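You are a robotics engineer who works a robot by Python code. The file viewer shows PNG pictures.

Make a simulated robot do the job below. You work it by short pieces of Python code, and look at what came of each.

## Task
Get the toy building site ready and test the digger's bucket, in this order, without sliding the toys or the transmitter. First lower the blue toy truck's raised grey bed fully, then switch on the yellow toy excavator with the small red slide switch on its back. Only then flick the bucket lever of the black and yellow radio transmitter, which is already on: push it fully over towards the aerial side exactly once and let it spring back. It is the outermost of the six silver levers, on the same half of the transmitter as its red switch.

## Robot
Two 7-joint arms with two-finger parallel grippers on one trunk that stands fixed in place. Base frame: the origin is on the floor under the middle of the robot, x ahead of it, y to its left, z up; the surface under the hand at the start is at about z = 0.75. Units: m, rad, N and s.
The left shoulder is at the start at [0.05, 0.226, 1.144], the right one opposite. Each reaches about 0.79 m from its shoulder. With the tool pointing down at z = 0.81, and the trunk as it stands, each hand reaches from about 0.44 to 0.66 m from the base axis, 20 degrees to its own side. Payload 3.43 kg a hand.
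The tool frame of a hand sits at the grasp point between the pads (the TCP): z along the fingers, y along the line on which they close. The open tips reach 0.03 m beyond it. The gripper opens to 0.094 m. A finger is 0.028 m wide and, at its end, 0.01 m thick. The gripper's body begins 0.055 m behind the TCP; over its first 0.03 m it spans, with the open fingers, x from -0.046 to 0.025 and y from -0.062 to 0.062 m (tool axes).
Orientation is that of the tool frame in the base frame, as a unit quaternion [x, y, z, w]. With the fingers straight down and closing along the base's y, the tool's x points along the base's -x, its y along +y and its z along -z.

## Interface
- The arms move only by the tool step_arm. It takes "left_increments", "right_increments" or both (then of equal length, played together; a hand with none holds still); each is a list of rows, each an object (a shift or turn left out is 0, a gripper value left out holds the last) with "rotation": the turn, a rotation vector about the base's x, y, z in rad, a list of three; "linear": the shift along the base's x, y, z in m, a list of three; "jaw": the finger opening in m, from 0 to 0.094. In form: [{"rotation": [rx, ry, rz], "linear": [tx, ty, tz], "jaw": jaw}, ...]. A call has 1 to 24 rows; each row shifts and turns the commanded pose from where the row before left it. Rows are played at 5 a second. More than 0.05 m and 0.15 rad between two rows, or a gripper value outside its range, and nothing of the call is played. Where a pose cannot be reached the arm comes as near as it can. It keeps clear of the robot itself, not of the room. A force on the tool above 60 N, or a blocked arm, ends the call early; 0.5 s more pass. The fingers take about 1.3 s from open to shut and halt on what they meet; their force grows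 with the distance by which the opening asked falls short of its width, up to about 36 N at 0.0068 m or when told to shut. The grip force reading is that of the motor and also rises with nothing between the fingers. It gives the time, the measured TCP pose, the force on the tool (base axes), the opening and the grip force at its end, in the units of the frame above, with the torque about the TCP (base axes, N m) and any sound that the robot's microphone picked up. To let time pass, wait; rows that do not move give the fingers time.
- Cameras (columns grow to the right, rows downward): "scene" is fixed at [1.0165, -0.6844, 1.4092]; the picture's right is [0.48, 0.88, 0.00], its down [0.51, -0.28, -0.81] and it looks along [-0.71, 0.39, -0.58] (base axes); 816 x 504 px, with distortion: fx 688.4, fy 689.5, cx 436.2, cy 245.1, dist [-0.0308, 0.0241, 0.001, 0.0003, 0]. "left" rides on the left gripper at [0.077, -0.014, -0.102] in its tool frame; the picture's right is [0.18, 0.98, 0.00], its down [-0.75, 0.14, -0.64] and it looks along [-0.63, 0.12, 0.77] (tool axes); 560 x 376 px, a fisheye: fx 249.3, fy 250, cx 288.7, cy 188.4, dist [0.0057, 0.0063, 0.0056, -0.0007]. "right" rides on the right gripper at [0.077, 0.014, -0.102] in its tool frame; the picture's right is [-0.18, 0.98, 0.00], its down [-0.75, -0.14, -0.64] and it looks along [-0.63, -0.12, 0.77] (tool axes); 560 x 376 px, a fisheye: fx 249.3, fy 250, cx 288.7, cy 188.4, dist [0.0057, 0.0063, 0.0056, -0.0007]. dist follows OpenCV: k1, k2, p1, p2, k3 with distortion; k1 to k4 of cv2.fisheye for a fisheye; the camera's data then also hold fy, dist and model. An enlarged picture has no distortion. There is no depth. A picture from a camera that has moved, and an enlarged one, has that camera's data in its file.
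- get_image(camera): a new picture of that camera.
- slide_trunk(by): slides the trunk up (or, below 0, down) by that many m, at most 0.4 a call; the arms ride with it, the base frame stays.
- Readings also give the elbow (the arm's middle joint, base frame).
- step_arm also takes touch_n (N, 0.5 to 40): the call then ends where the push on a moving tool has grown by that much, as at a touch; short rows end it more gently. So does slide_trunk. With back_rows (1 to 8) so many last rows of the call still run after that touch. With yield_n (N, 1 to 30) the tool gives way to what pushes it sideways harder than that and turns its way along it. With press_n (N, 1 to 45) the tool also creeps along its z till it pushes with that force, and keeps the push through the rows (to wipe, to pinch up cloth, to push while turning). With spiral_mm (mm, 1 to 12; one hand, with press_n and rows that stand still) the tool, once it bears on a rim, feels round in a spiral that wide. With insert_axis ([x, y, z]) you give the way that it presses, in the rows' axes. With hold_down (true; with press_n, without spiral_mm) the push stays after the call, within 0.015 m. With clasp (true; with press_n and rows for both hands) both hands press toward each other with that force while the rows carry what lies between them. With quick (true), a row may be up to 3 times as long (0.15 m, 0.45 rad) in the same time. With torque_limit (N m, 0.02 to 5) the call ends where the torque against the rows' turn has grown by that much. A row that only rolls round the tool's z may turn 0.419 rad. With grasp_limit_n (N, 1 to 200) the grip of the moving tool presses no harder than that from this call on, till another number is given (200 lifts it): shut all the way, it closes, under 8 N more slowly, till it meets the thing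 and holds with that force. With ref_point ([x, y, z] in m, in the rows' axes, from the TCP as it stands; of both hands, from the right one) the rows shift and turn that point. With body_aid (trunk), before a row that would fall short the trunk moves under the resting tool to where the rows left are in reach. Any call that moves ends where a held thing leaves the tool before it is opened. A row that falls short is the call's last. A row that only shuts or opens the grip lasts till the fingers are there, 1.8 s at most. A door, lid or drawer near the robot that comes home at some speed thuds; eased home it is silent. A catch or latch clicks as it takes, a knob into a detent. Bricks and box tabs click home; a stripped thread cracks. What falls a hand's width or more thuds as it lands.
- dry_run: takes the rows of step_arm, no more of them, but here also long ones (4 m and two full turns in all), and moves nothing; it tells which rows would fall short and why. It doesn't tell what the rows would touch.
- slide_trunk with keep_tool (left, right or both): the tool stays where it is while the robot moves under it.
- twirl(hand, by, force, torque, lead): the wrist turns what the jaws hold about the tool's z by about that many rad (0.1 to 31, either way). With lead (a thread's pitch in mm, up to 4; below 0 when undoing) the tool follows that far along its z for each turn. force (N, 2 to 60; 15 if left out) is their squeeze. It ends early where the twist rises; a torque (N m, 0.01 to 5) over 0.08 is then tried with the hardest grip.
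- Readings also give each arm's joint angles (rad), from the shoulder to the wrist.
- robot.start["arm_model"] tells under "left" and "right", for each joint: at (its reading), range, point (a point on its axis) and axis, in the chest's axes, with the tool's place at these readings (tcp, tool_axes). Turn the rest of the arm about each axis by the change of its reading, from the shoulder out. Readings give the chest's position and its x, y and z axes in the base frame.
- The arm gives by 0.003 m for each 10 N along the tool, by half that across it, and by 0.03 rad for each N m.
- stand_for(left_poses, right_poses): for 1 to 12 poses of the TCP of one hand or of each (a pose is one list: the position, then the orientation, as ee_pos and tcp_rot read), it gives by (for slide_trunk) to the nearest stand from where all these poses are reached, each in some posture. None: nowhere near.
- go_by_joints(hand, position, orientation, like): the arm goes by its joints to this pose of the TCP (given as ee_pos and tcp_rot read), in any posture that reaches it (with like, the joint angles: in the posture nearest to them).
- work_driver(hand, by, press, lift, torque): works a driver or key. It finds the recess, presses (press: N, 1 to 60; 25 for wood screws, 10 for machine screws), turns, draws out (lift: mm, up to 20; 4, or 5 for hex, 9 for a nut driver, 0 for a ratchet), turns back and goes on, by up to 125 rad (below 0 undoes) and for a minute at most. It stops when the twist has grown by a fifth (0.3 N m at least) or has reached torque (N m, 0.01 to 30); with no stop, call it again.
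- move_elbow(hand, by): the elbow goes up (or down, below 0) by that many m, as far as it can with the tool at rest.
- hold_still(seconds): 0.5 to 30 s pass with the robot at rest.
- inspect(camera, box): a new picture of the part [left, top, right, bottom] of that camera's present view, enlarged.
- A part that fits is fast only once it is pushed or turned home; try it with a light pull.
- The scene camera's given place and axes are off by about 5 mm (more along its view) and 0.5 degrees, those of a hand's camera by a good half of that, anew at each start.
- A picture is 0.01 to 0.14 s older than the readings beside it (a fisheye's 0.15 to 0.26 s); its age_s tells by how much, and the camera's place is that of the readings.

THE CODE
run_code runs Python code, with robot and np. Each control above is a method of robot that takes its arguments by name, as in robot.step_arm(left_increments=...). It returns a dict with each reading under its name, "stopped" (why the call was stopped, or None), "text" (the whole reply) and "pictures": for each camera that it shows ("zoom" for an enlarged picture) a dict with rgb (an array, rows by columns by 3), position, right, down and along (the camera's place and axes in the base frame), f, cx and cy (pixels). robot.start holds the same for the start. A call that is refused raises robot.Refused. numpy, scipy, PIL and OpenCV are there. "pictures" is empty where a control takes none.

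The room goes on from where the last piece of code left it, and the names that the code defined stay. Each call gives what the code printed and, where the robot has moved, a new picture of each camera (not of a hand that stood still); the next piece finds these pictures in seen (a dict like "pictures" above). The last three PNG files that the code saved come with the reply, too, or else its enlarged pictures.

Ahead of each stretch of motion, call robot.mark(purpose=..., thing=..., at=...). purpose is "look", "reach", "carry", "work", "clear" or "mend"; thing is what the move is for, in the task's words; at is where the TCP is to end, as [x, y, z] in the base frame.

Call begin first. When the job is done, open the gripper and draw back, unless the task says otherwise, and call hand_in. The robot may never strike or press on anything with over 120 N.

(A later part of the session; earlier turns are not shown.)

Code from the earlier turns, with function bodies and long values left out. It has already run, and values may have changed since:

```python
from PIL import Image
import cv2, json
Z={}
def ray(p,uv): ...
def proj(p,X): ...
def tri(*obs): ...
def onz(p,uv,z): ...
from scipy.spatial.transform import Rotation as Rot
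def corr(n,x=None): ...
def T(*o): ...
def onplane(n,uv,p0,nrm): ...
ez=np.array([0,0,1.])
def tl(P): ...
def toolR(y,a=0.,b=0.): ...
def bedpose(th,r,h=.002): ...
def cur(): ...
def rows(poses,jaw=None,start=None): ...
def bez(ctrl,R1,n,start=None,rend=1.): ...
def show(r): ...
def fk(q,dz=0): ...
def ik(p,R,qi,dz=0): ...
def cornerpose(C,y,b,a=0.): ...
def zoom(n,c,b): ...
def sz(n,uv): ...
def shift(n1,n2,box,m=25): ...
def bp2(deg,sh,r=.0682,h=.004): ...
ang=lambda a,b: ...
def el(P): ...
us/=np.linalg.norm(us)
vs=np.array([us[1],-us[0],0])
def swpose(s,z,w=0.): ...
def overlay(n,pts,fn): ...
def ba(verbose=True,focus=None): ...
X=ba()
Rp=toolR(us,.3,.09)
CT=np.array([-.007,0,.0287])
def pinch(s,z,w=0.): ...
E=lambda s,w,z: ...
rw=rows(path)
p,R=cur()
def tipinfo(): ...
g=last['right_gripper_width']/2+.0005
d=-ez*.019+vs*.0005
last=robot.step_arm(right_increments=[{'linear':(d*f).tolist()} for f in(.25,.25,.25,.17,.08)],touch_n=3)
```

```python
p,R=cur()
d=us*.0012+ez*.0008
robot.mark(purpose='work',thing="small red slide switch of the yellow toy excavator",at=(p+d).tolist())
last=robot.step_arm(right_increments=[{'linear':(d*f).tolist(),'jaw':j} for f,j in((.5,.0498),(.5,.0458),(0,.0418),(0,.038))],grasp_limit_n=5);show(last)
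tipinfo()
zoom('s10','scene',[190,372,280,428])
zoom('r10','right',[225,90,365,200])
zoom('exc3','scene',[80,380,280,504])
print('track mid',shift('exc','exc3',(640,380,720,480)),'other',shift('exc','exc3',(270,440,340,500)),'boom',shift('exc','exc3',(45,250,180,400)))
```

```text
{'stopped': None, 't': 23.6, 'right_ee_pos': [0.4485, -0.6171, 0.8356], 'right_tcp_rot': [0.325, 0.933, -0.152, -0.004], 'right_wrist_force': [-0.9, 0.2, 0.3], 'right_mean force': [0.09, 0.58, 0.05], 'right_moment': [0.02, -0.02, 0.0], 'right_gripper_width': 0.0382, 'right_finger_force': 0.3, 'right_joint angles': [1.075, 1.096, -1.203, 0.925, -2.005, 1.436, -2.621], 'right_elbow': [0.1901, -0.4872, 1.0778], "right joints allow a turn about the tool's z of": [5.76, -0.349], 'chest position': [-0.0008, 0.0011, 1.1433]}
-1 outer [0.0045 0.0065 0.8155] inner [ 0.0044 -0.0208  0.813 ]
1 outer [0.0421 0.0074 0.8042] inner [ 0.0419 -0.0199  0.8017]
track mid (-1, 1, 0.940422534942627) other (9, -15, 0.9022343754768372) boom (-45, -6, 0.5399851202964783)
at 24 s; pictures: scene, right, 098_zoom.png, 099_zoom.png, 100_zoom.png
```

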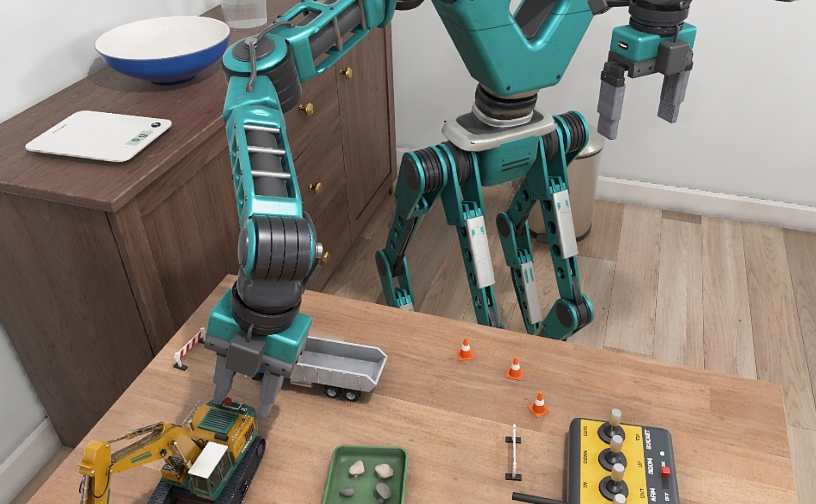

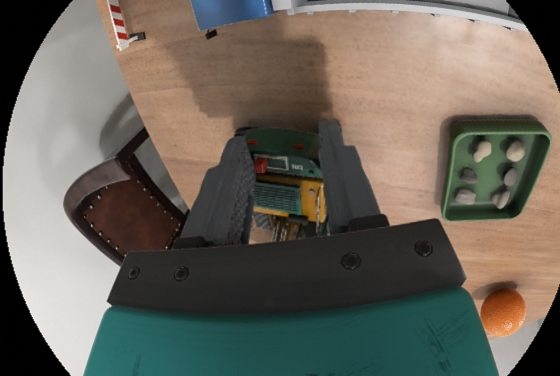

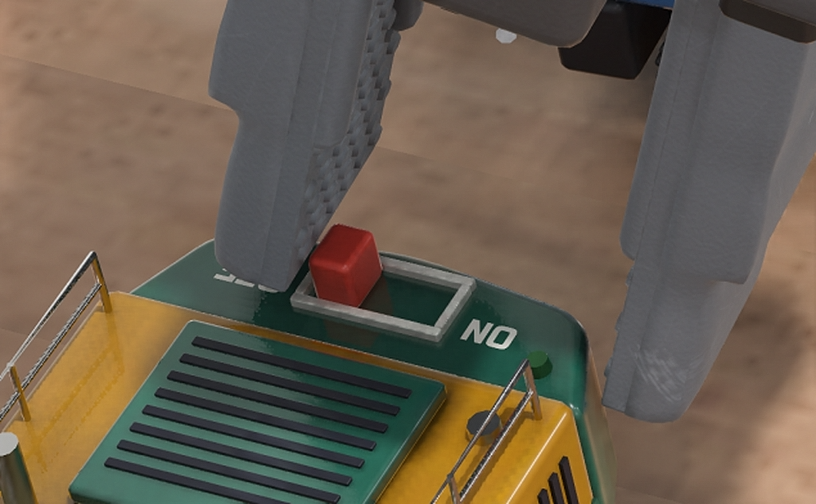

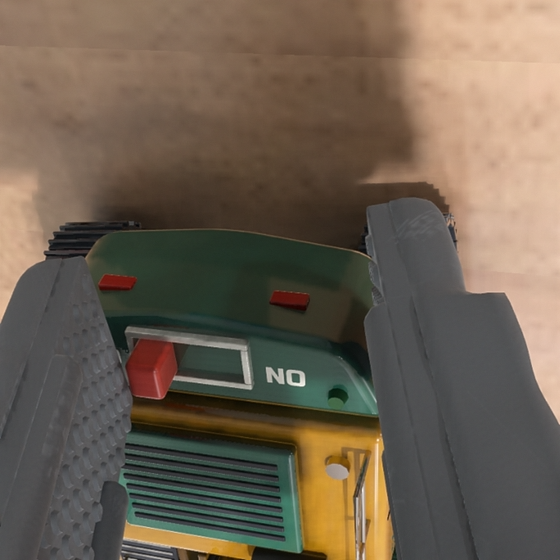

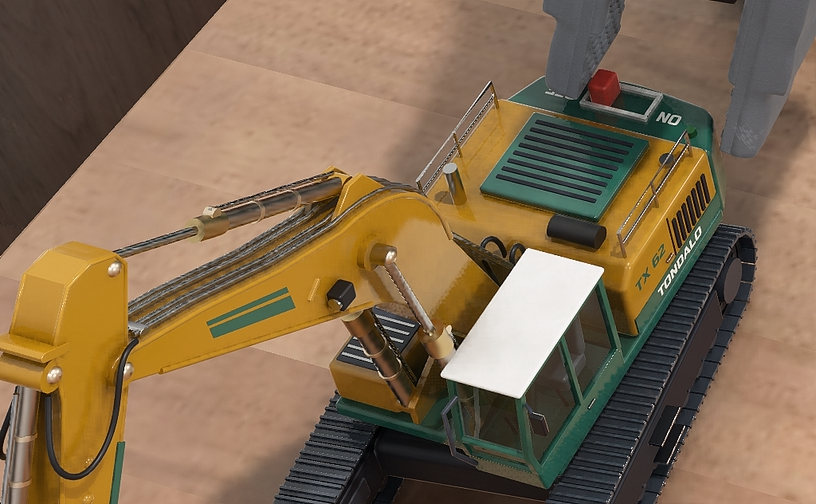

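```python
d=-us*.0008+ez*.0005
last=robot.step_arm(right_increments=[{'linear':(d*f).tolist(),'jaw':j} for f,j in((.34,.0345),(.33,.031),(.33,.0272),(0,.0272))],grasp_limit_n=5);show(last);print(last['text'][-250:])
tipinfo()
zoom('s11','scene',[190,372,280,428])
zoom('r11','right',[225,90,365,200])
zoom('exc4','scene',[80,380,280,504])
print('track mid',shift('exc','exc4',(640,380,720,480)),'other',shift('exc','exc4',(270,440,340,500)),'boom',shift('exc','exc4',(45,250,180,400)))
```

```text
{'stopped': None, 't': 25.2, 'right_ee_pos': [0.4477, -0.6185, 0.8368], 'right_tcp_rot': [0.324, 0.933, -0.155, -0.006], 'right_wrist_force': [-0.3, 0.1, 0.0], 'right_moment': [0.04, 0.04, 0.06], 'right_gripper_width': 0.029, 'right_finger_force': 2.8, 'right_joint angles': [1.08, 1.093, -1.204, 0.92, -2.009, 1.44, -2.627], 'right_elbow': [0.1915, -0.4913, 1.0742], "right joints allow a turn about the tool's z of": [5.76, -0.349], 'chest position': [-0.0009, 0.001, 1.1433]}
0.4913, 1.0742]
right joints allow a turn about the tool's z of: [5.76, -0.349]
trunk travel left (down, up): [-0.171, 0.095]
chest position: [-0.0009, 0.001, 1.1433]
chest axes: [[1.0, 0.0, 0.0], [0.0, 1.0, 0.0001], [0.0, -0.0001, 1.0]]
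heard: click
-1 outer [0.0072 0.0068 0.8155] inner [ 0.007  -0.0204  0.813 ]
1 outer [0.0359 0.0074 0.8067] inner [ 0.0357 -0.0199  0.8042]
track mid (-11, 3, 0.8776159882545471) other (1, -13, 0.8220874071121216) boom (-45, 13, 0.8280243277549744)
at 25 s; pictures: scene, right, 103_zoom.png, 104_zoom.png, 105_zoom.png
```

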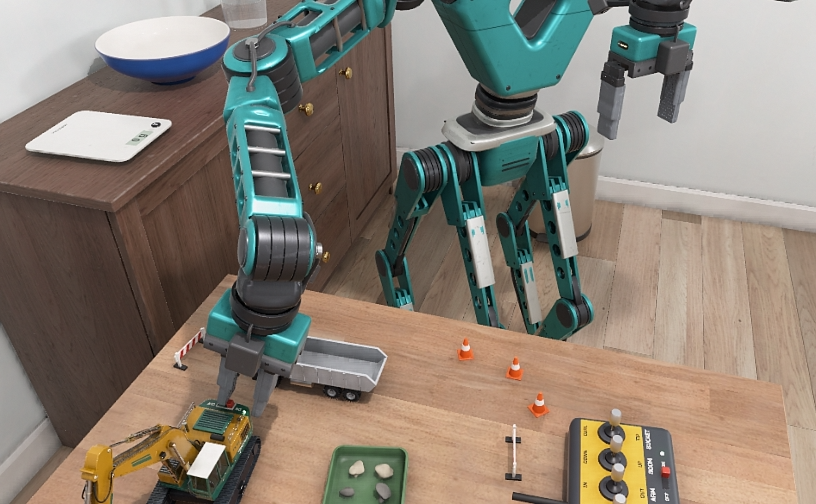

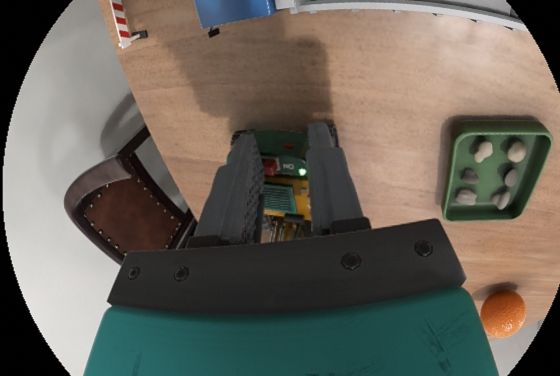

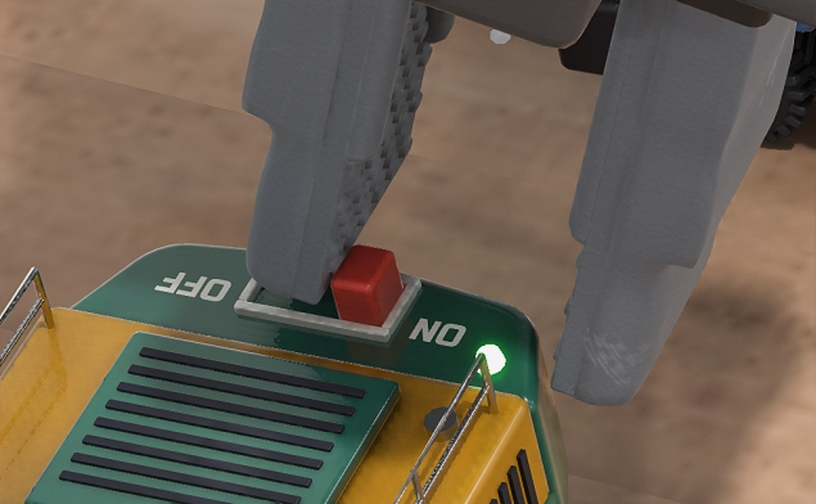

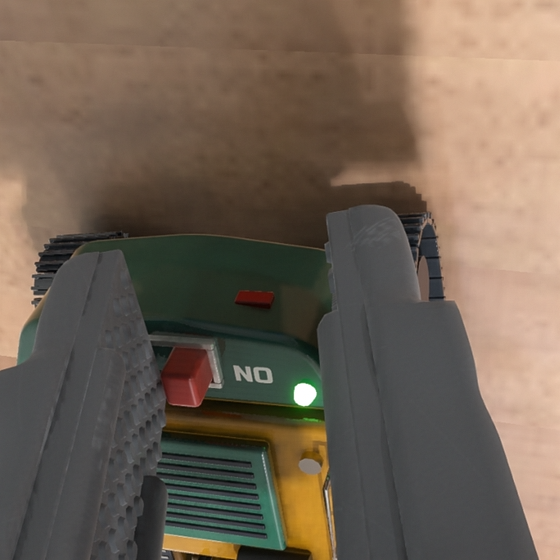

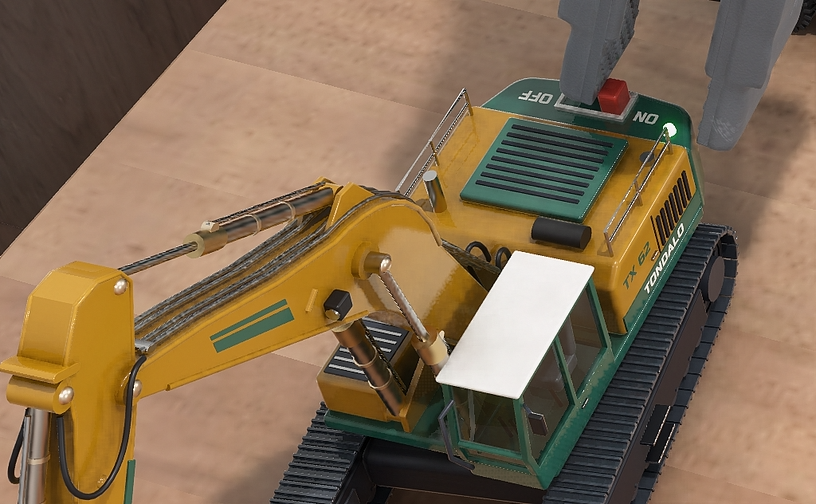

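```python
fa,fb,fc=[onz(corr('s11'),uv,.8127) for uv in((234,305),(389,332),(421,280))]
kn=T(('s11',(366,268)),('r11',(181,389)))[0];dd=(fb-fa)/np.linalg.norm(fb-fa)
print(el(fa),el(fb),el(fc),el(kn),'knob from fa',(kn-fa)@dd,'to fb',(fb-kn)@dd,np.degrees(np.arctan2(dd@vs,dd@us)))
print('cap',el(T(('s11',(440,421)),('r11',(310,466)))[0]),el(X['cap']))
for b in((700,245,750,300),(645,400,690,450),(520,240,615,300)):
    s_=shift('exc','exc4',b);c=np.array([(b[0]+b[2])/2,(b[1]+b[3])/2]);print(s_,el(onz(corr('exc'),c,.765)),el(onz(corr('exc4'),c+s_[:2],.765)))
Image.fromarray(np.vstack([Z['exc']['rgb'],Z['exc4']['rgb']])).point(lambda x:255*(x/255)**.7).save('cmp.png')
```

```text
[-0.0043  0.0059  0.8127] [0.0166 0.0068 0.8127] [ 0.0171 -0.0018  0.8127] [0.0126 0.0028 0.8196] knob from fa 0.016761327128527757 to fb 0.004126959304605017 2.294566695144778
cap [0.0301 0.0221 0.8169] [0.0304 0.0178 0.8162]
(-18, 2, 0.6101076006889343) [0.0427 0.0175 0.765 ] [0.0379 0.019  0.765 ]
(-11, 2, 0.6691702008247375) [0.0463 0.0672 0.765 ] [0.0436 0.0683 0.765 ]
(-16, 10, 0.951116681098938) [-0.0015  0.0242  0.765 ] [-0.0045  0.0282  0.765 ]
at 25 s; pictures: cmp.png
```

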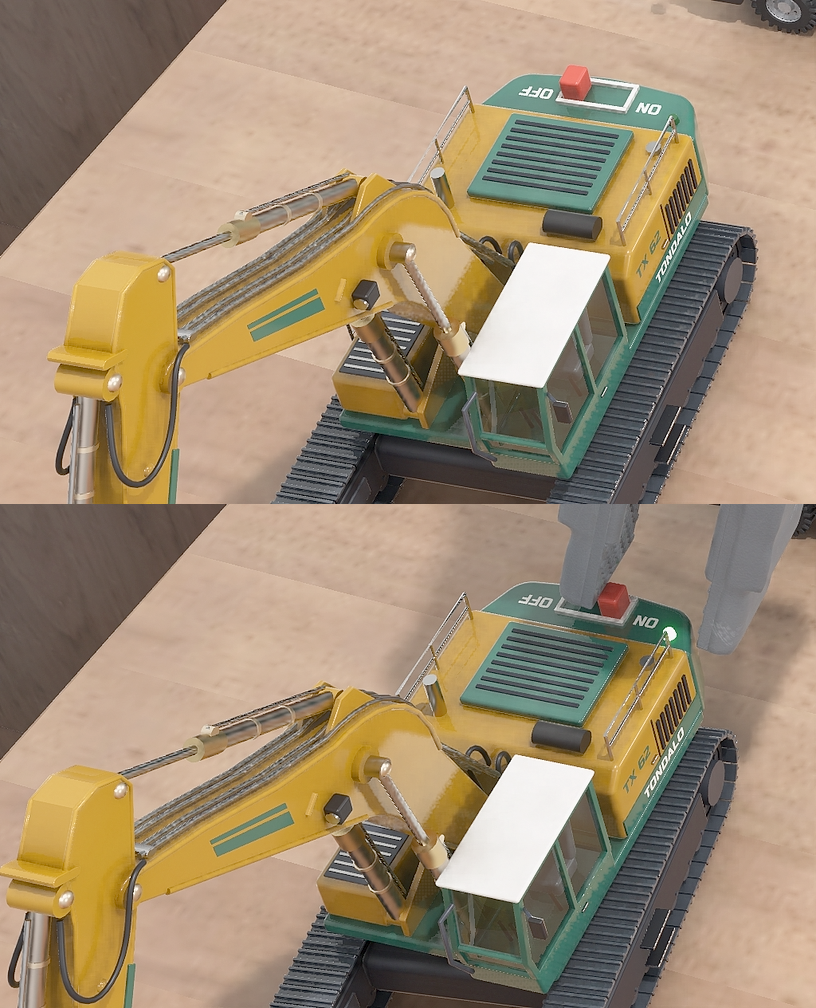

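```python
Lb,e=T(('lev',(335,298)),('rlev',(289,302)));print(Lb,e)
yc2,e=T(('lev',(622,273)),('rlev',(420,283)));print(yc2,e,X['yc'])
ut=yc2-X['yc'];ut[2]=0;ut/=np.linalg.norm(ut);print(ut)
a=onz(corr('tx'),(326,500),X['yc'][2])-X['yc'];print(a/np.linalg.norm(a))
vt=np.array([ut[1],-ut[0],0])
Lt=onplane('lev',(370,124),Lb,vt);print('top',Lt,(Lt-Lb)@ut)
print('next top',(onz(corr('lev'),(384,390),Lt[2])-Lt)@np.array([ut,vt]).T)
print('dia',np.linalg.norm(onplane('lev',(305,150),Lb,vt)-onplane('lev',(423,163),Lb,vt)),'knob bottom',onplane('lev',(351,214),Lb,vt))
print('aerial dir',(X['aer']-Lb)@ut,(X['aer']-Lb)@vt)
```

```text
[ 0.6642 -0.272   0.7945] [0.0002 0.0002]
[ 0.6722 -0.2357  0.7865] [0.0003 0.0003] [ 0.6308 -0.2893  0.7864]
[0.6111 0.7916 0.    ]
[ 0.7848 -0.6197  0.    ]
top [ 0.6638 -0.2725  0.823 ] -0.0006324168347282943
next top [-0.0002  0.036 ]
dia 0.012534548874004459 knob bottom [ 0.6639 -0.2724  0.8083]
aerial dir -0.10356426160186644 0.0897546271883925
at 25 s; pictures: none, as the robot has not moved
```

```python
L0=np.array([.664,-.2722,0])
Ll=lambda s,w,z:L0+ut*s+vt*w+ez*z
def ll(P):return np.array([(P-L0)@ut,(P-L0)@vt,P[2]])
Rl=toolR(ut,.1,.38);LE=np.array([-.001,-.009,.0275])
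p,R=cur();zt=R.as_matrix()[:,2]
rel=[{'jaw':.037},{'jaw':.043},{'jaw':.043}]
lift=[(p+ez*.006,R),(p+ez*.018,R),(p+ez*.034+us*.002,R)]
c0=lift[-1][0]+R.apply(LE)
from scipy.interpolate import BPoly
ctrl=np.array([c0,c0+ez*.05+us*.01,c0+ez*.05+us*.12,Ll(0,0,.89),Ll(.022,0,.885),Ll(.021,0,.85),Ll(.017,0,.816)])
bp=BPoly(ctrl[:,None,:],[0,1]);tt=np.linspace(0,1,500);cv_=bp(tt);al=np.r_[0,np.cumsum(np.linalg.norm(np.diff(cv_,axis=0),axis=1))]
st=np.array([20,26,33,40,44,46,46,46,44,40,34,27,21,16,12,9,6,3.]);st=np.cumsum(st)/st.sum()
w_=(Rl*R.inv()).as_rotvec();path=[]
for s_ in st:
    c=bp(np.interp(s_*al[-1],al,tt));f=np.clip((s_-.03)/.87,0,1);f=3*f*f-2*f**3;S=Rot.from_rotvec(w_*f)*R
    path.append((c-S.apply(LE),S));print(ll(c))
rw1=rel+rows(lift);rw2=rows(path,start=lift[-1])
for i,d in enumerate(rw2):
    if i>=2:d['jaw']=0.
print(al[-1],len(rw1+rw2))
print(robot.dry_run(right_increments=rows(lift)+rw2+[{'linear':(-ut*.028-ez*.005).tolist()}])['text'])
```

```text
[-0.411   0.0434  0.8634]
[-0.3887  0.0424  0.8746]
[-0.3578  0.0404  0.8816]
[-0.3195  0.0372  0.8861]
[-0.2773  0.0334  0.8886]
[-0.2332  0.0289  0.8895]
[-0.189   0.0242  0.8893]
[-0.1449  0.0193  0.8878]
[-0.1028  0.0145  0.8852]
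[-0.0647  0.01    0.8813]
[-0.0326  0.0062  0.8758]
[-0.0078  0.0032  0.8684]
[0.0093 0.0012 0.8579]
[0.017  0.0002 0.8448]
[0.0183 0.     0.8333]
[0.0179 0.     0.8246]
[0.0173 0.     0.8189]
[ 0.017 -0.     0.816]
0.49512543242736207 24
every row is in reach
at 25 s; pictures: scene
```

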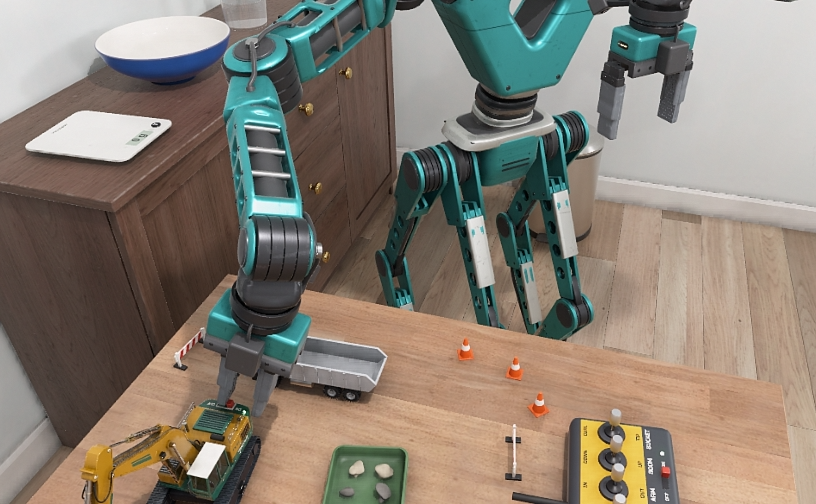

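```python
robot.mark(purpose='clear',thing="yellow toy excavator",at=lift[-1][0].tolist())
last=robot.step_arm(right_increments=[{'jaw':.043}]);show(last)
if last['right_gripper_width']>.040:
    robot.mark(purpose='reach',thing="bucket lever of the radio transmitter",at=path[-1][0].tolist())
    last=robot.step_arm(right_increments=rw1[3:]+rw2,grasp_limit_n=25);show(last)
    p,R=cur();print(ll(p+R.apply(LE)),(R*Rl.inv()).as_rotvec())
    zoom('exc5','scene',[80,380,280,504])
    zoom('s12','scene',[560,375,690,455])
    zoom('r12','right',[200,80,340,200])
```

```text
{'stopped': None, 't': 26.0, 'right_ee_pos': [0.4477, -0.6187, 0.8369], 'right_tcp_rot': [0.328, 0.932, -0.155, -0.006], 'right_wrist_force': [-1.2, -0.1, -0.8], 'right_mean force': [-0.19, 0.33, 0.05], 'right_moment': [-0.02, -0.02, 0.02], 'right_gripper_width': 0.0432, 'right_finger_force': 0.0, 'right_joint angles': [1.08, 1.091, -1.204, 0.915, -2.009, 1.442, -2.621], 'right_elbow': [0.1936, -0.487, 1.0764], "right joints allow a turn about the tool's z of": [5.76, -0.349], 'chest position': [-0.0009, 0.0011, 1.1433]}
{'stopped': None, 't': 30.5, 'right_ee_pos': [0.6732, -0.2435, 0.8396], 'right_tcp_rot': [0.327, 0.925, -0.106, 0.164], 'right_wrist_force': [-0.2, -0.5, -0.2], 'right_moment': [0.02, 0.0, 0.0], 'right_gripper_width': 0.0, 'right_finger_force': 23.5, 'right_joint angles': [1.3, 0.119, -1.297, 0.394, -2.272, 1.276, -2.112], 'right_elbow': [0.3436, -0.2428, 1.0654], "right joints allow a turn about the tool's z of": [5.236, -0.873], 'chest position': [-0.0009, 0.0011, 1.1433]}
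[0.0167 0.0005 0.8154] [ 0.0021 -0.0037 -0.0021]
at 31 s; pictures: scene, right, 111_zoom.png, 112_zoom.png, 113_zoom.png
```

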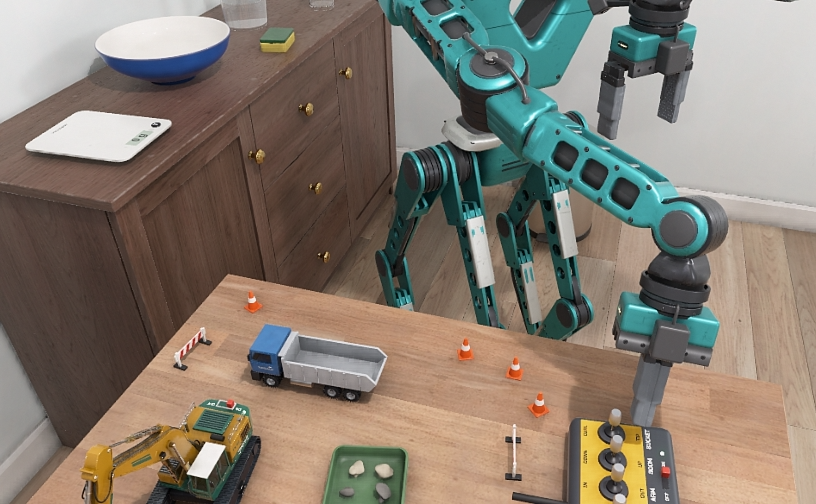

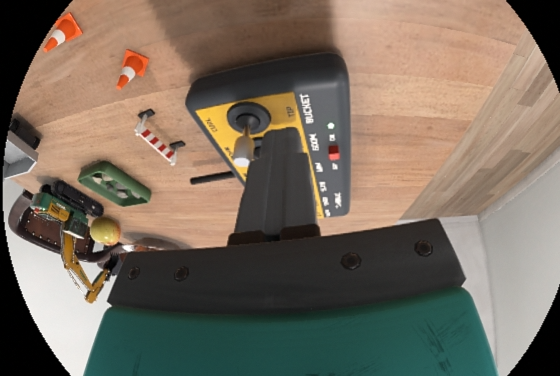

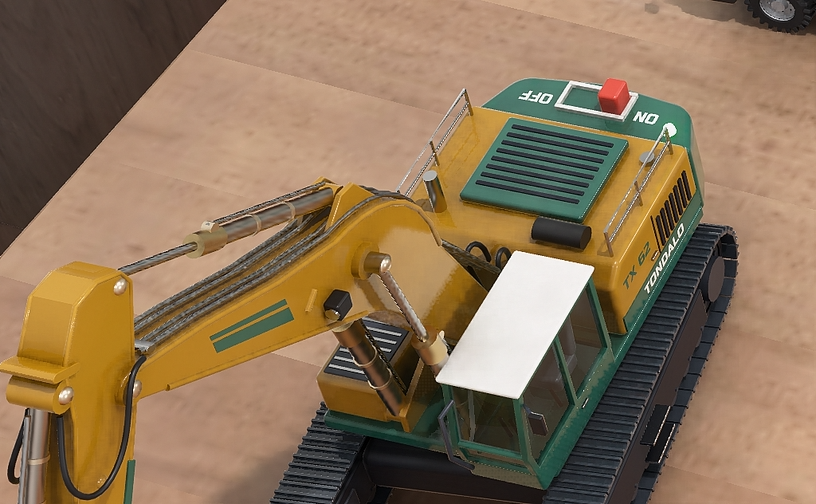

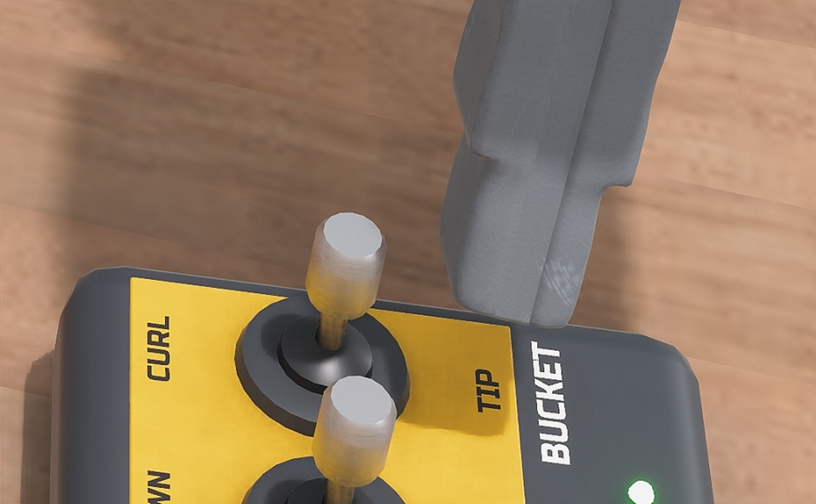

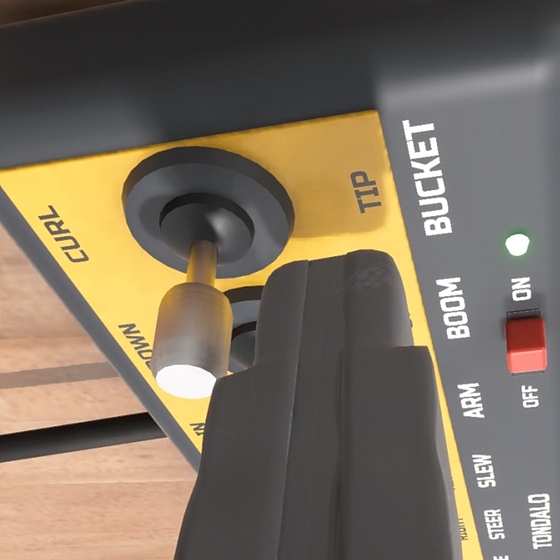

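```python
Lt,e=T(('s12',(353,235)),('r12',(186,382)));print(ll(Lt),e)
P,e=T(('s12',(331,343)),('r12',(204,248)));print(ll(P),e)
print(proj(corr('s12'),p+R.apply([-.0137,0,.0283])),proj(corr('r12'),p+R.apply([.0137,0,.0283])))
zoom('rb0','right',[50,215,150,310])
print(robot.get_image(camera='left')['text'])
zoom('lb0','left',[0,100,45,190])
```

```text
[ 0.0002 -0.0011  0.8215] [0.0002 0.0002]
[ 0.0004 -0.0007  0.7934] [0. 0.]
[[505.8544 328.5913]] [[324.5337 249.6781]]
taken
at 31 s; pictures: 115_zoom.png, 117_zoom.png
```

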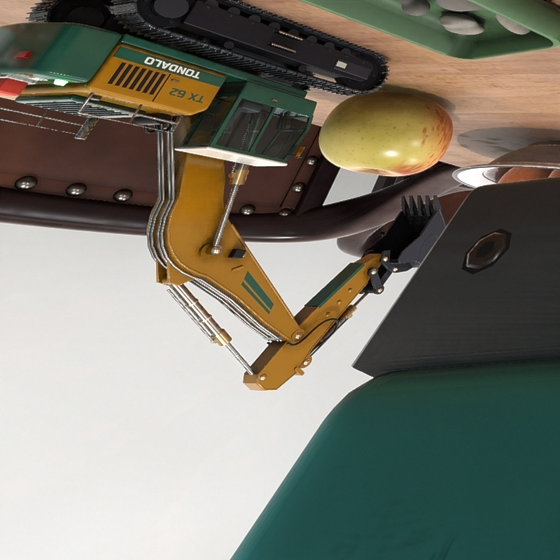

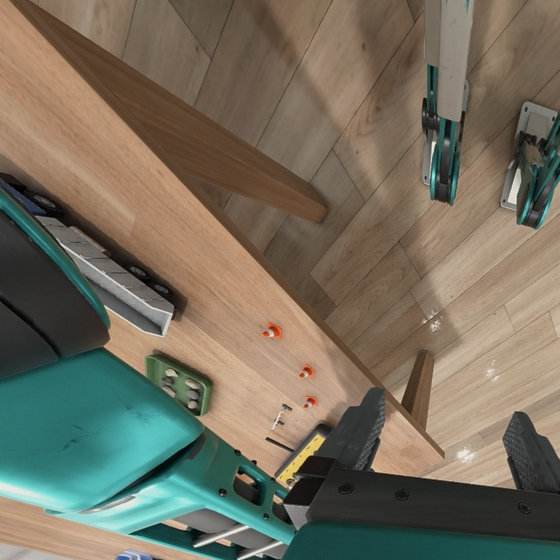

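```python
p,R=cur()
robot.mark(purpose='work',thing="bucket lever of the radio transmitter",at=(Ll(-.007,0,.8115)-R.apply(LE)).tolist())
steps=[(.005,.0012),(.005,.001),(.0045,.0004),(.0035,.0003),(.0025,.0004)]
last=robot.step_arm(right_increments=[{'linear':(-ut*a-ez*b-vt*.0002).tolist()} for a,b in steps]);show(last);print(last['text'][-80:])
p,R=cur();print(ll(p+R.apply(LE)))
zoom('s13','scene',[560,375,690,455])
zoom('r13','right',[200,80,340,200])
zoom('rb1','right',[50,215,150,310])
print(shift('s12','s13',(110,265,200,400)))
```

```text
{'stopped': None, 't': 31.9, 'right_ee_pos': [0.6599, -0.2575, 0.8377], 'right_tcp_rot': [0.326, 0.925, -0.104, 0.165], 'right_wrist_force': [0.3, 0.9, 0.0], 'right_moment': [0.03, 0.03, -0.01], 'right_gripper_width': 0.0, 'right_finger_force': 23.1, 'right_joint angles': [1.265, 0.255, -1.306, 0.628, -2.278, 1.332, -2.033], 'right_elbow': [0.3385, -0.2833, 1.0603], "right joints allow a turn about the tool's z of": [5.061, -0.873], 'chest position': [-0.0009, 0.0011, 1.1433]}
 0.0011, 1.1433]
chest axes: [[1.0, 0.0, 0.0], [0.0, 1.0, 0.0], [0.0, 0.0, 1.0]]
[-0.0024 -0.0014  0.8134]
(-2, 0, 0.9745204448699951)
at 34 s; pictures: scene, right, 119_zoom.png, 120_zoom.png, 121_zoom.png
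```

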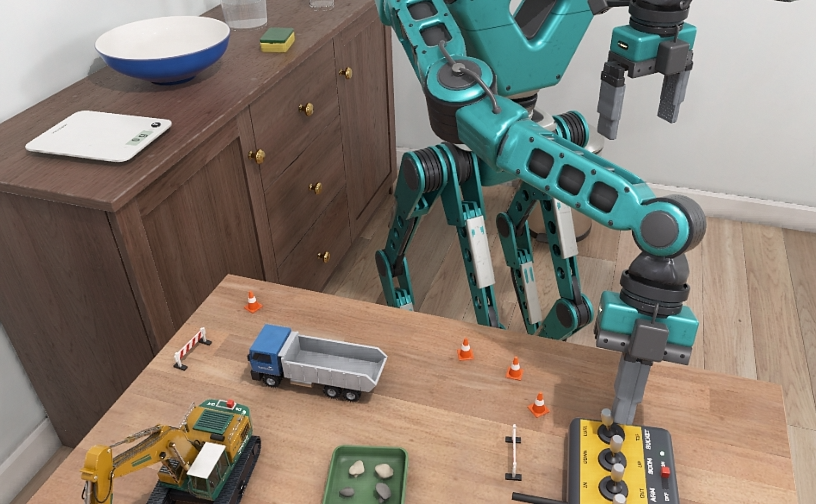

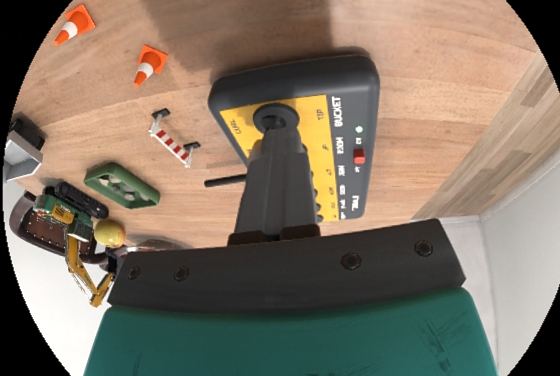

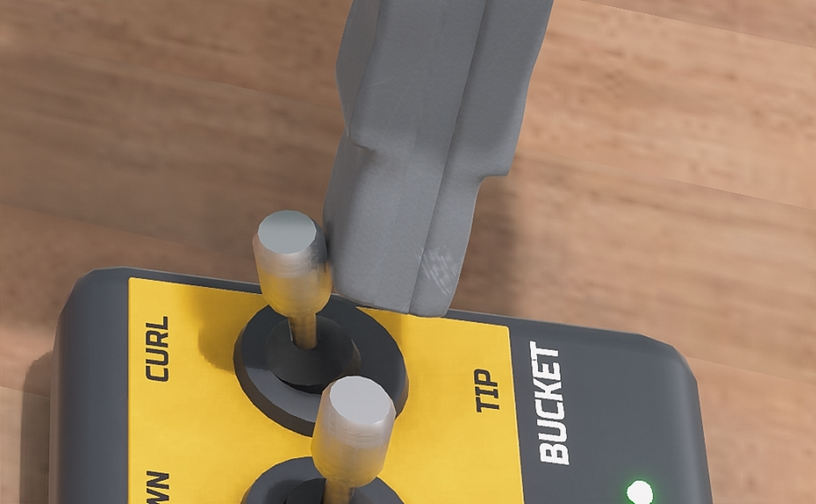

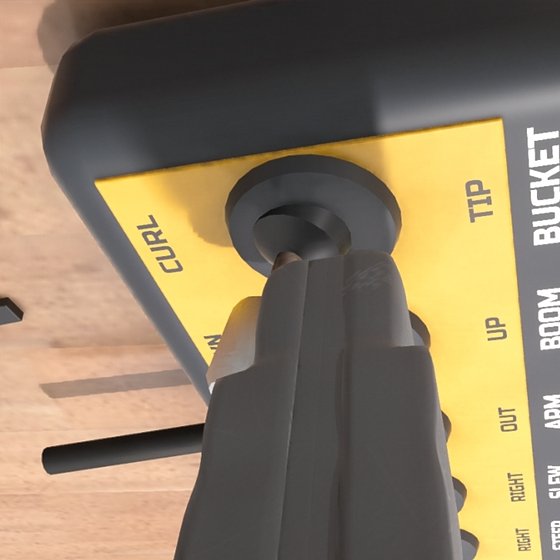

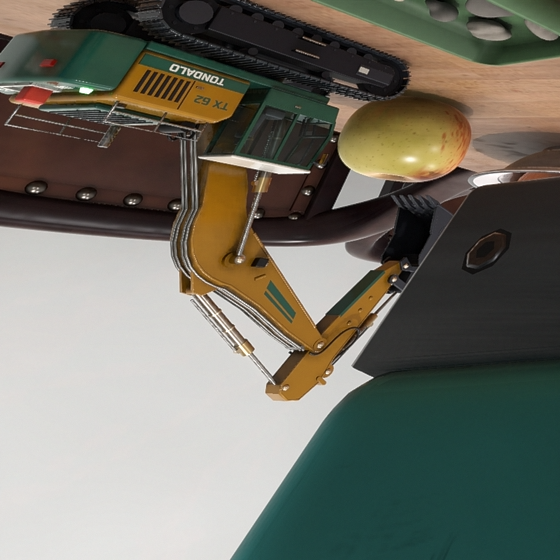

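```python
def lev(n,top,base):
    a=ll(onplane(n,top,Lt,vt));b=ll(onplane(n,base,Lt,vt));print(n,a,b,np.degrees(np.arctan2(b[0]-a[0],a[2]-b[2])))
lev('s12',(353,235),(331,343));lev('s13',(287,232),(306,340))
def sub(n1,n2,box):
    l,t,r,b=box;g=lambda n:cv2.cvtColor(Z[n]['rgb'],cv2.COLOR_RGB2GRAY).astype(np.float32)
    m=cv2.matchTemplate(g(n2),g(n1)[t:b,l:r],cv2.TM_CCOEFF_NORMED);_,mx,_,(x,y)=cv2.minMaxLoc(m)
    q=lambda a,b,c:.5*(a-c)/(a-2*b+c)
    return round(float(x-l+q(*m[y,x-1:x+2])),2),round(float(y-t+q(*m[y-1:y+2,x])),2),round(mx,2)
print(sub('s12','s13',(110,265,190,400)),sub('s12','s13',(520,335,580,470)),sub('s12','s13',(315,378,395,470)))
Image.fromarray(cv2.resize(np.hstack([Z[n]['rgb'][190:440,220:420] for n in('s12','s13')]),None,fx=3,fy=3,interpolation=cv2.INTER_CUBIC)).save('cmp.png')
```

```text
s12 [ 0.     -0.0011  0.8216] [ 0.0005 -0.0011  0.7929] 0.8640474783012476
s13 [-0.0111 -0.0011  0.8203] [-0.0039 -0.0011  0.7928] 14.694473639194683
(-1.5, 0.24, 0.98) (-1.32, -0.02, 0.98) (-1.22, 0.3, 0.93)
at 34 s; pictures: cmp.png
```

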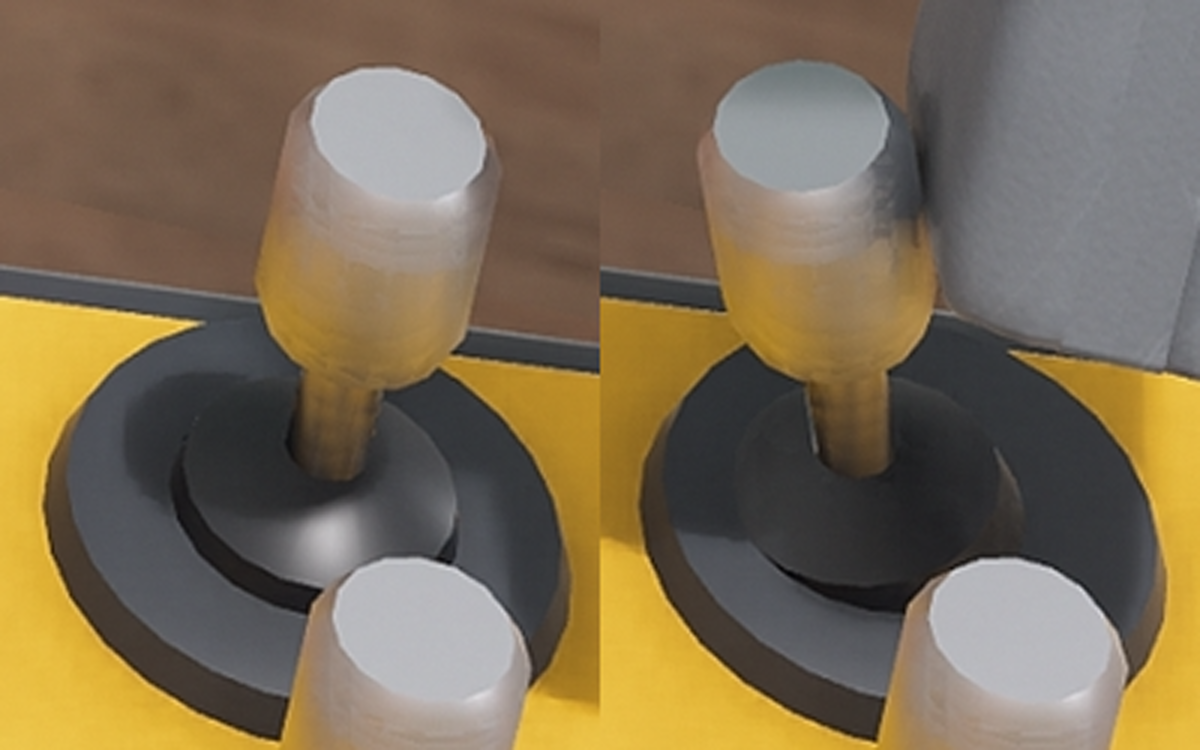

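```python
last=robot.step_arm(right_increments=[{'linear':(-ut*.002-ez*.0009).tolist()}]*2);show(last);print(last['text'][-80:])
p,R=cur();print(ll(p+R.apply(LE)))
zoom('s14','scene',[560,375,690,455])
print('body',sub('s12','s14',(110,265,190,400)),sub('s12','s14',(520,335,580,470)),'top',sub('s13','s14',(250,205,320,262)),'finger',sub('s13','s14',(350,100,510,310)))
```

```text
{'stopped': None, 't': 35.4, 'right_ee_pos': [0.6577, -0.2605, 0.8359], 'right_tcp_rot': [0.327, 0.925, -0.106, 0.165], 'right_wrist_force': [0.7, 0.8, 1.0], 'right_moment': [0.03, -0.02, -0.02], 'right_gripper_width': 0.0, 'right_finger_force': 23.6, 'right_joint angles': [1.258, 0.274, -1.307, 0.654, -2.279, 1.333, -2.026], 'right_elbow': [0.3354, -0.2878, 1.0577], "right joints allow a turn about the tool's z of": [5.061, -1.047], 'chest position': [-0.001, 0.0012, 1.1433]}
3]
chest axes: [[1.0, 0.0, 0.0001], [0.0, 1.0, -0.0002], [-0.0001, 0.0002, 1.0]]
[-0.0062 -0.0013  0.8117]
body (-1.74, 0.18, 0.94) (-1.51, -0.18, 0.97) top (-31.95, 2.45, 0.91) finger (-26.23, 4.36, 0.95)
at 35 s; pictures: scene, right, 124_zoom.png
```

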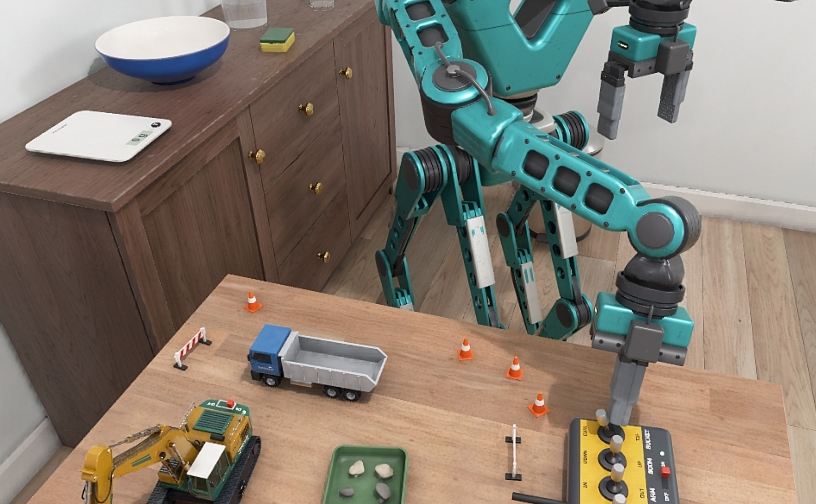

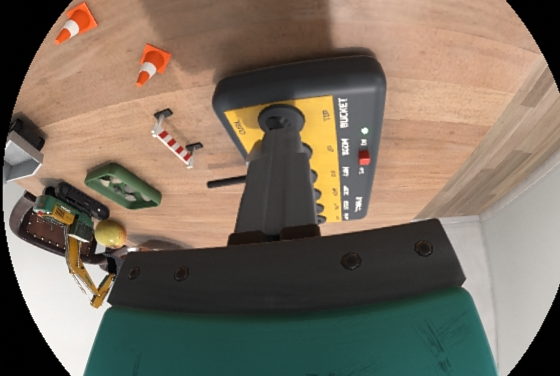

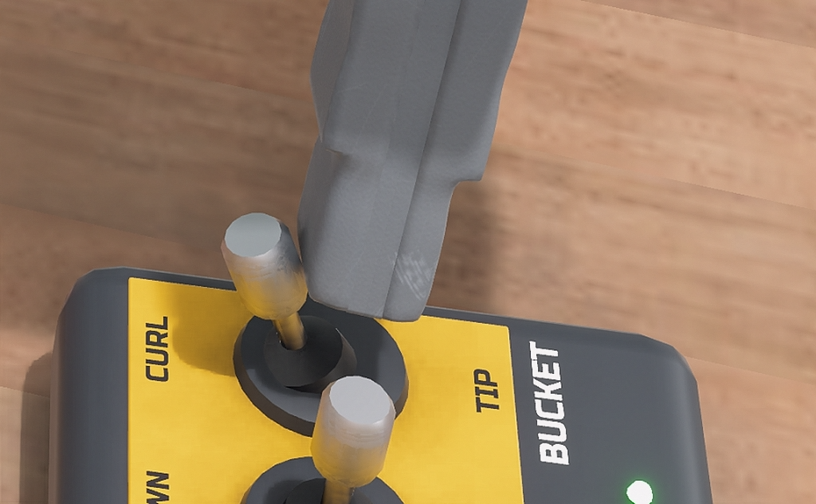

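```python
lev('s14',(253,234),(294,340))
last=robot.step_arm(right_increments=[{'linear':(-ut*.0015-ez*.0009).tolist()}]*2);show(last);print(last['text'][-80:])
p,R=cur();print(ll(p+R.apply(LE)))
zoom('s15','scene',[560,375,690,455])
print('body',sub('s12','s15',(110,265,190,400)),sub('s12','s15',(520,335,580,470)),'top',sub('s14','s15',(216,207,286,262)),'finger',sub('s14','s15',(325,100,485,310)))
```

```text
s14 [-0.0167 -0.0011  0.8187] [-0.006  -0.0011  0.7924] 22.34071586908312
{'stopped': None, 't': 36.1, 'right_ee_pos': [0.6555, -0.2624, 0.8369], 'right_tcp_rot': [0.328, 0.924, -0.104, 0.166], 'right_wrist_force': [1.2, 2.0, 3.8], 'right_moment': [0.0, -0.06, 0.01], 'right_gripper_width': 0.0, 'right_finger_force': 23.7, 'right_joint angles': [1.253, 0.288, -1.309, 0.681, -2.279, 1.335, -2.019], 'right_elbow': [0.3328, -0.2989, 1.057], "right joints allow a turn about the tool's z of": [5.061, -1.047], 'chest position': [-0.0012, 0.0015, 1.1434]}
s: [[1.0, 0.0, 0.0003], [0.0, 1.0, -0.0004], [-0.0003, 0.0004, 1.0]]
heard: thud
[-0.009  -0.0019  0.8126]
body (-5.16, -0.43, 0.9) (-5.43, -1.72, 0.96) top (-14.14, 0.75, 0.98) finger (-13.22, -2.16, 0.98)
at 36 s; pictures: scene, 127_zoom.png
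```

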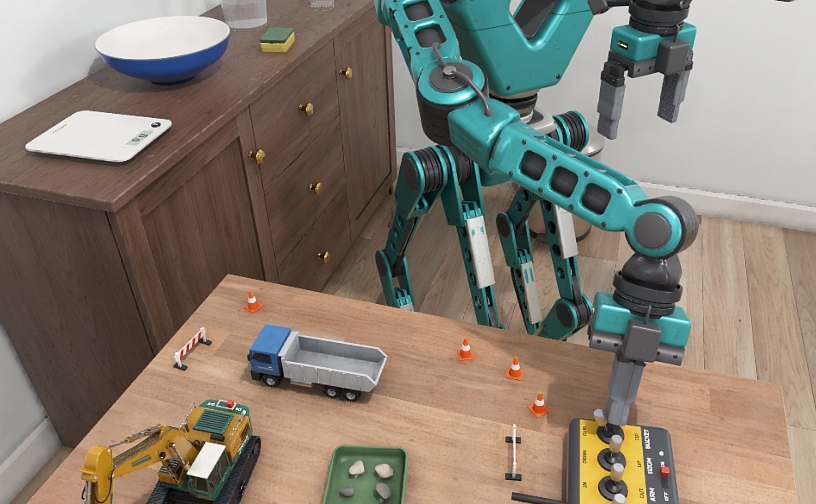

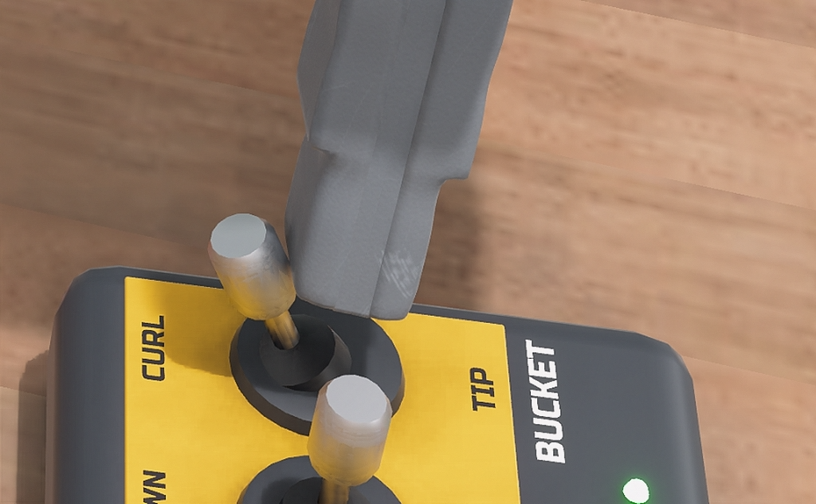

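```python
p,R=cur()
D=[ut*.007+ez*.0035,ut*.010+ez*.003,ut*.010+ez*.008,ut*.006+ez*.02-vt*.005,ez*.03-vt*.014,ez*.028-vt*.022-ut*.006,ez*.022-vt*.025-ut*.012,ez*.015-vt*.022-ut*.014,ez*.008-vt*.014-ut*.011,ez*.003-vt*.005-ut*.004]
w_=(toolR(ut,0,.12)*R.inv()).as_rotvec();fr_=[0,0,0,0,.1,.2,.25,.22,.16,.07]
rw=[{'linear':d.tolist(),'rotation':(w_*f).tolist()} for d,f in zip(D,fr_)]
for d in rw[5:]:d['jaw']=.094
t_=robot.dry_run(right_increments=rw)['text'];print(t_)
if t_.startswith('every'):
    robot.mark(purpose='clear',thing="bucket lever of the radio transmitter",at=(p+sum(D)).tolist())
    last=robot.step_arm(right_increments=rw);show(last);print(last['text'][-80:])
    zoom('s16','scene',[560,375,690,455])
    print('body',sub('s12','s16',(110,265,190,400)),'top',sub('s12','s16',(315,207,392,262)))
    zoom('exc6','scene',[80,380,280,504]);print(sub('exc5','exc6',(470,70,700,220)))
    zoom('truck2','scene',[235,285,415,415]);print(sub('truck','truck2',(125,250,225,345)))
```

```text
every row is in reach
{'stopped': None, 't': 38.5, 'right_ee_pos': [0.5633, -0.2094, 0.9757], 'right_tcp_rot': [0.321, 0.945, -0.02, 0.055], 'right_wrist_force': [0.2, -0.4, 0.5], 'right_moment': [-0.01, 0.0, 0.01], 'right_gripper_width': 0.0942, 'right_finger_force': 0.1, 'right_joint angles': [1.337, 0.531, -1.103, 1.321, -1.984, 1.824, -1.815], 'right_elbow': [0.317, -0.3621, 1.0917], "right joints allow a turn about the tool's z of": [4.887, -1.222], 'chest position': [-0.0009, 0.0011, 1.1427]}
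 0.0011, 1.1427]
chest axes: [[1.0, 0.0, 0.0], [0.0, 1.0, 0.0], [0.0, 0.0, 1.0]]
body (-7.11, -0.29, 0.97) top (-4.84, -1.0, 0.9)
(0.0, 0.0, 1.0)
(-6.16, -1.01, 0.96)
at 38 s; pictures: scene, right, 131_zoom.png, 132_zoom.png, 133_zoom.png
```

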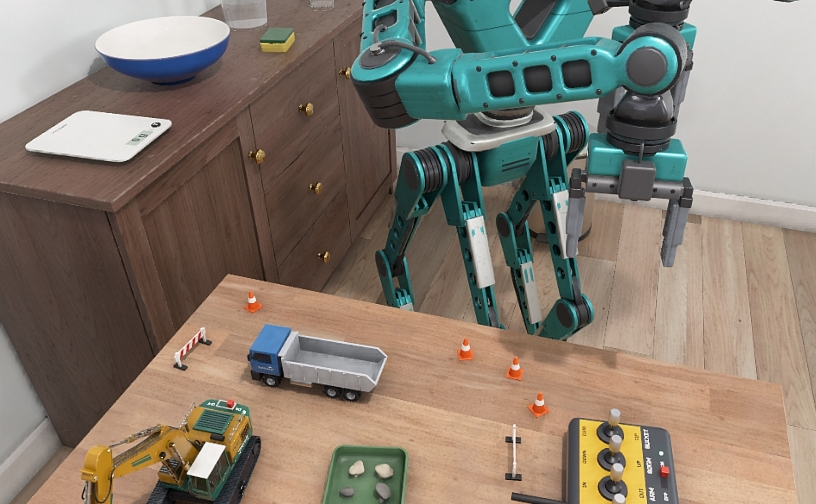

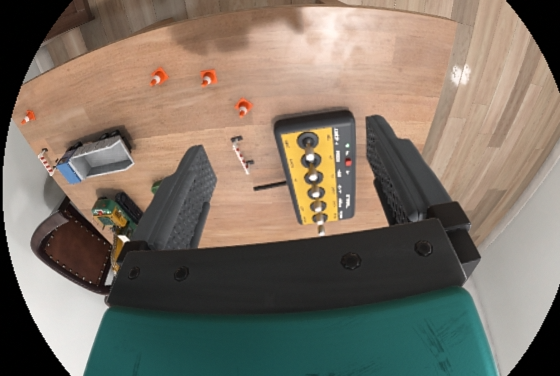

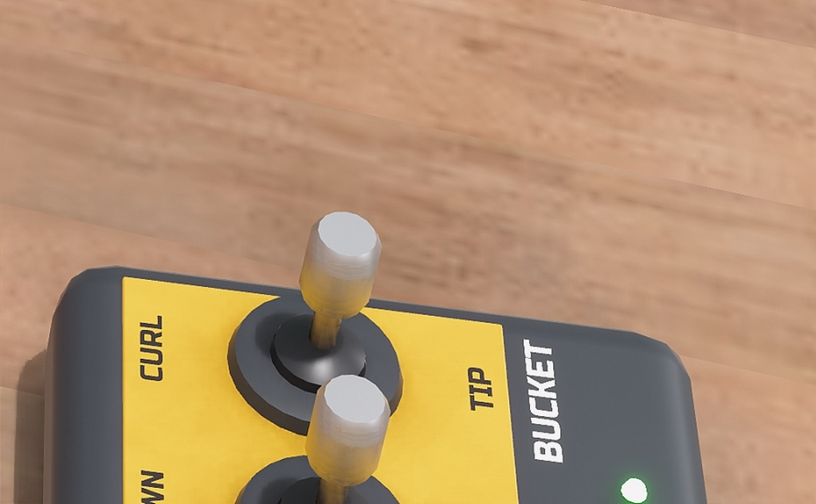

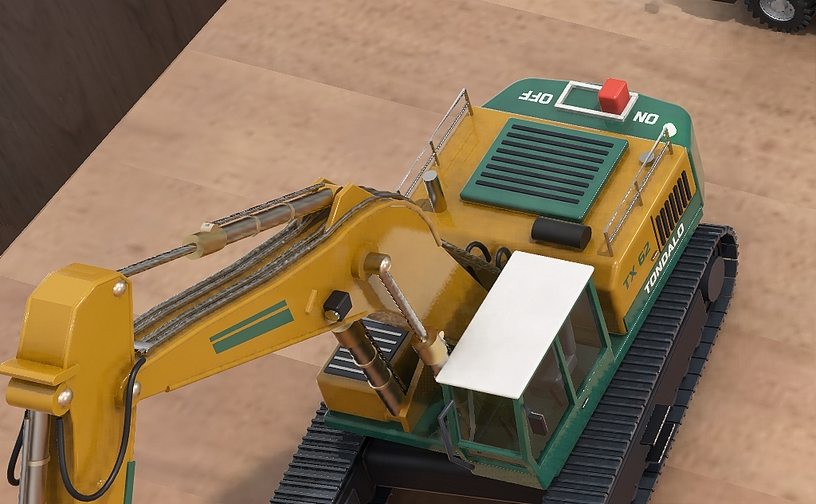

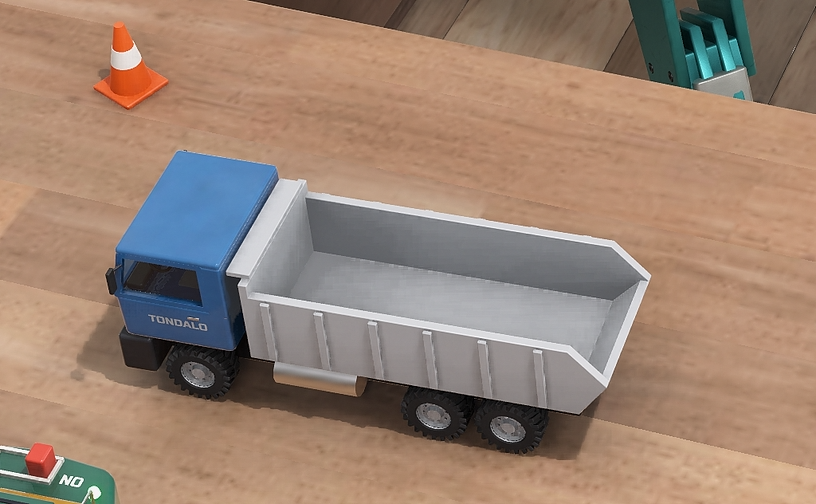

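Request:
hand_in()

```text
Handed in.
```

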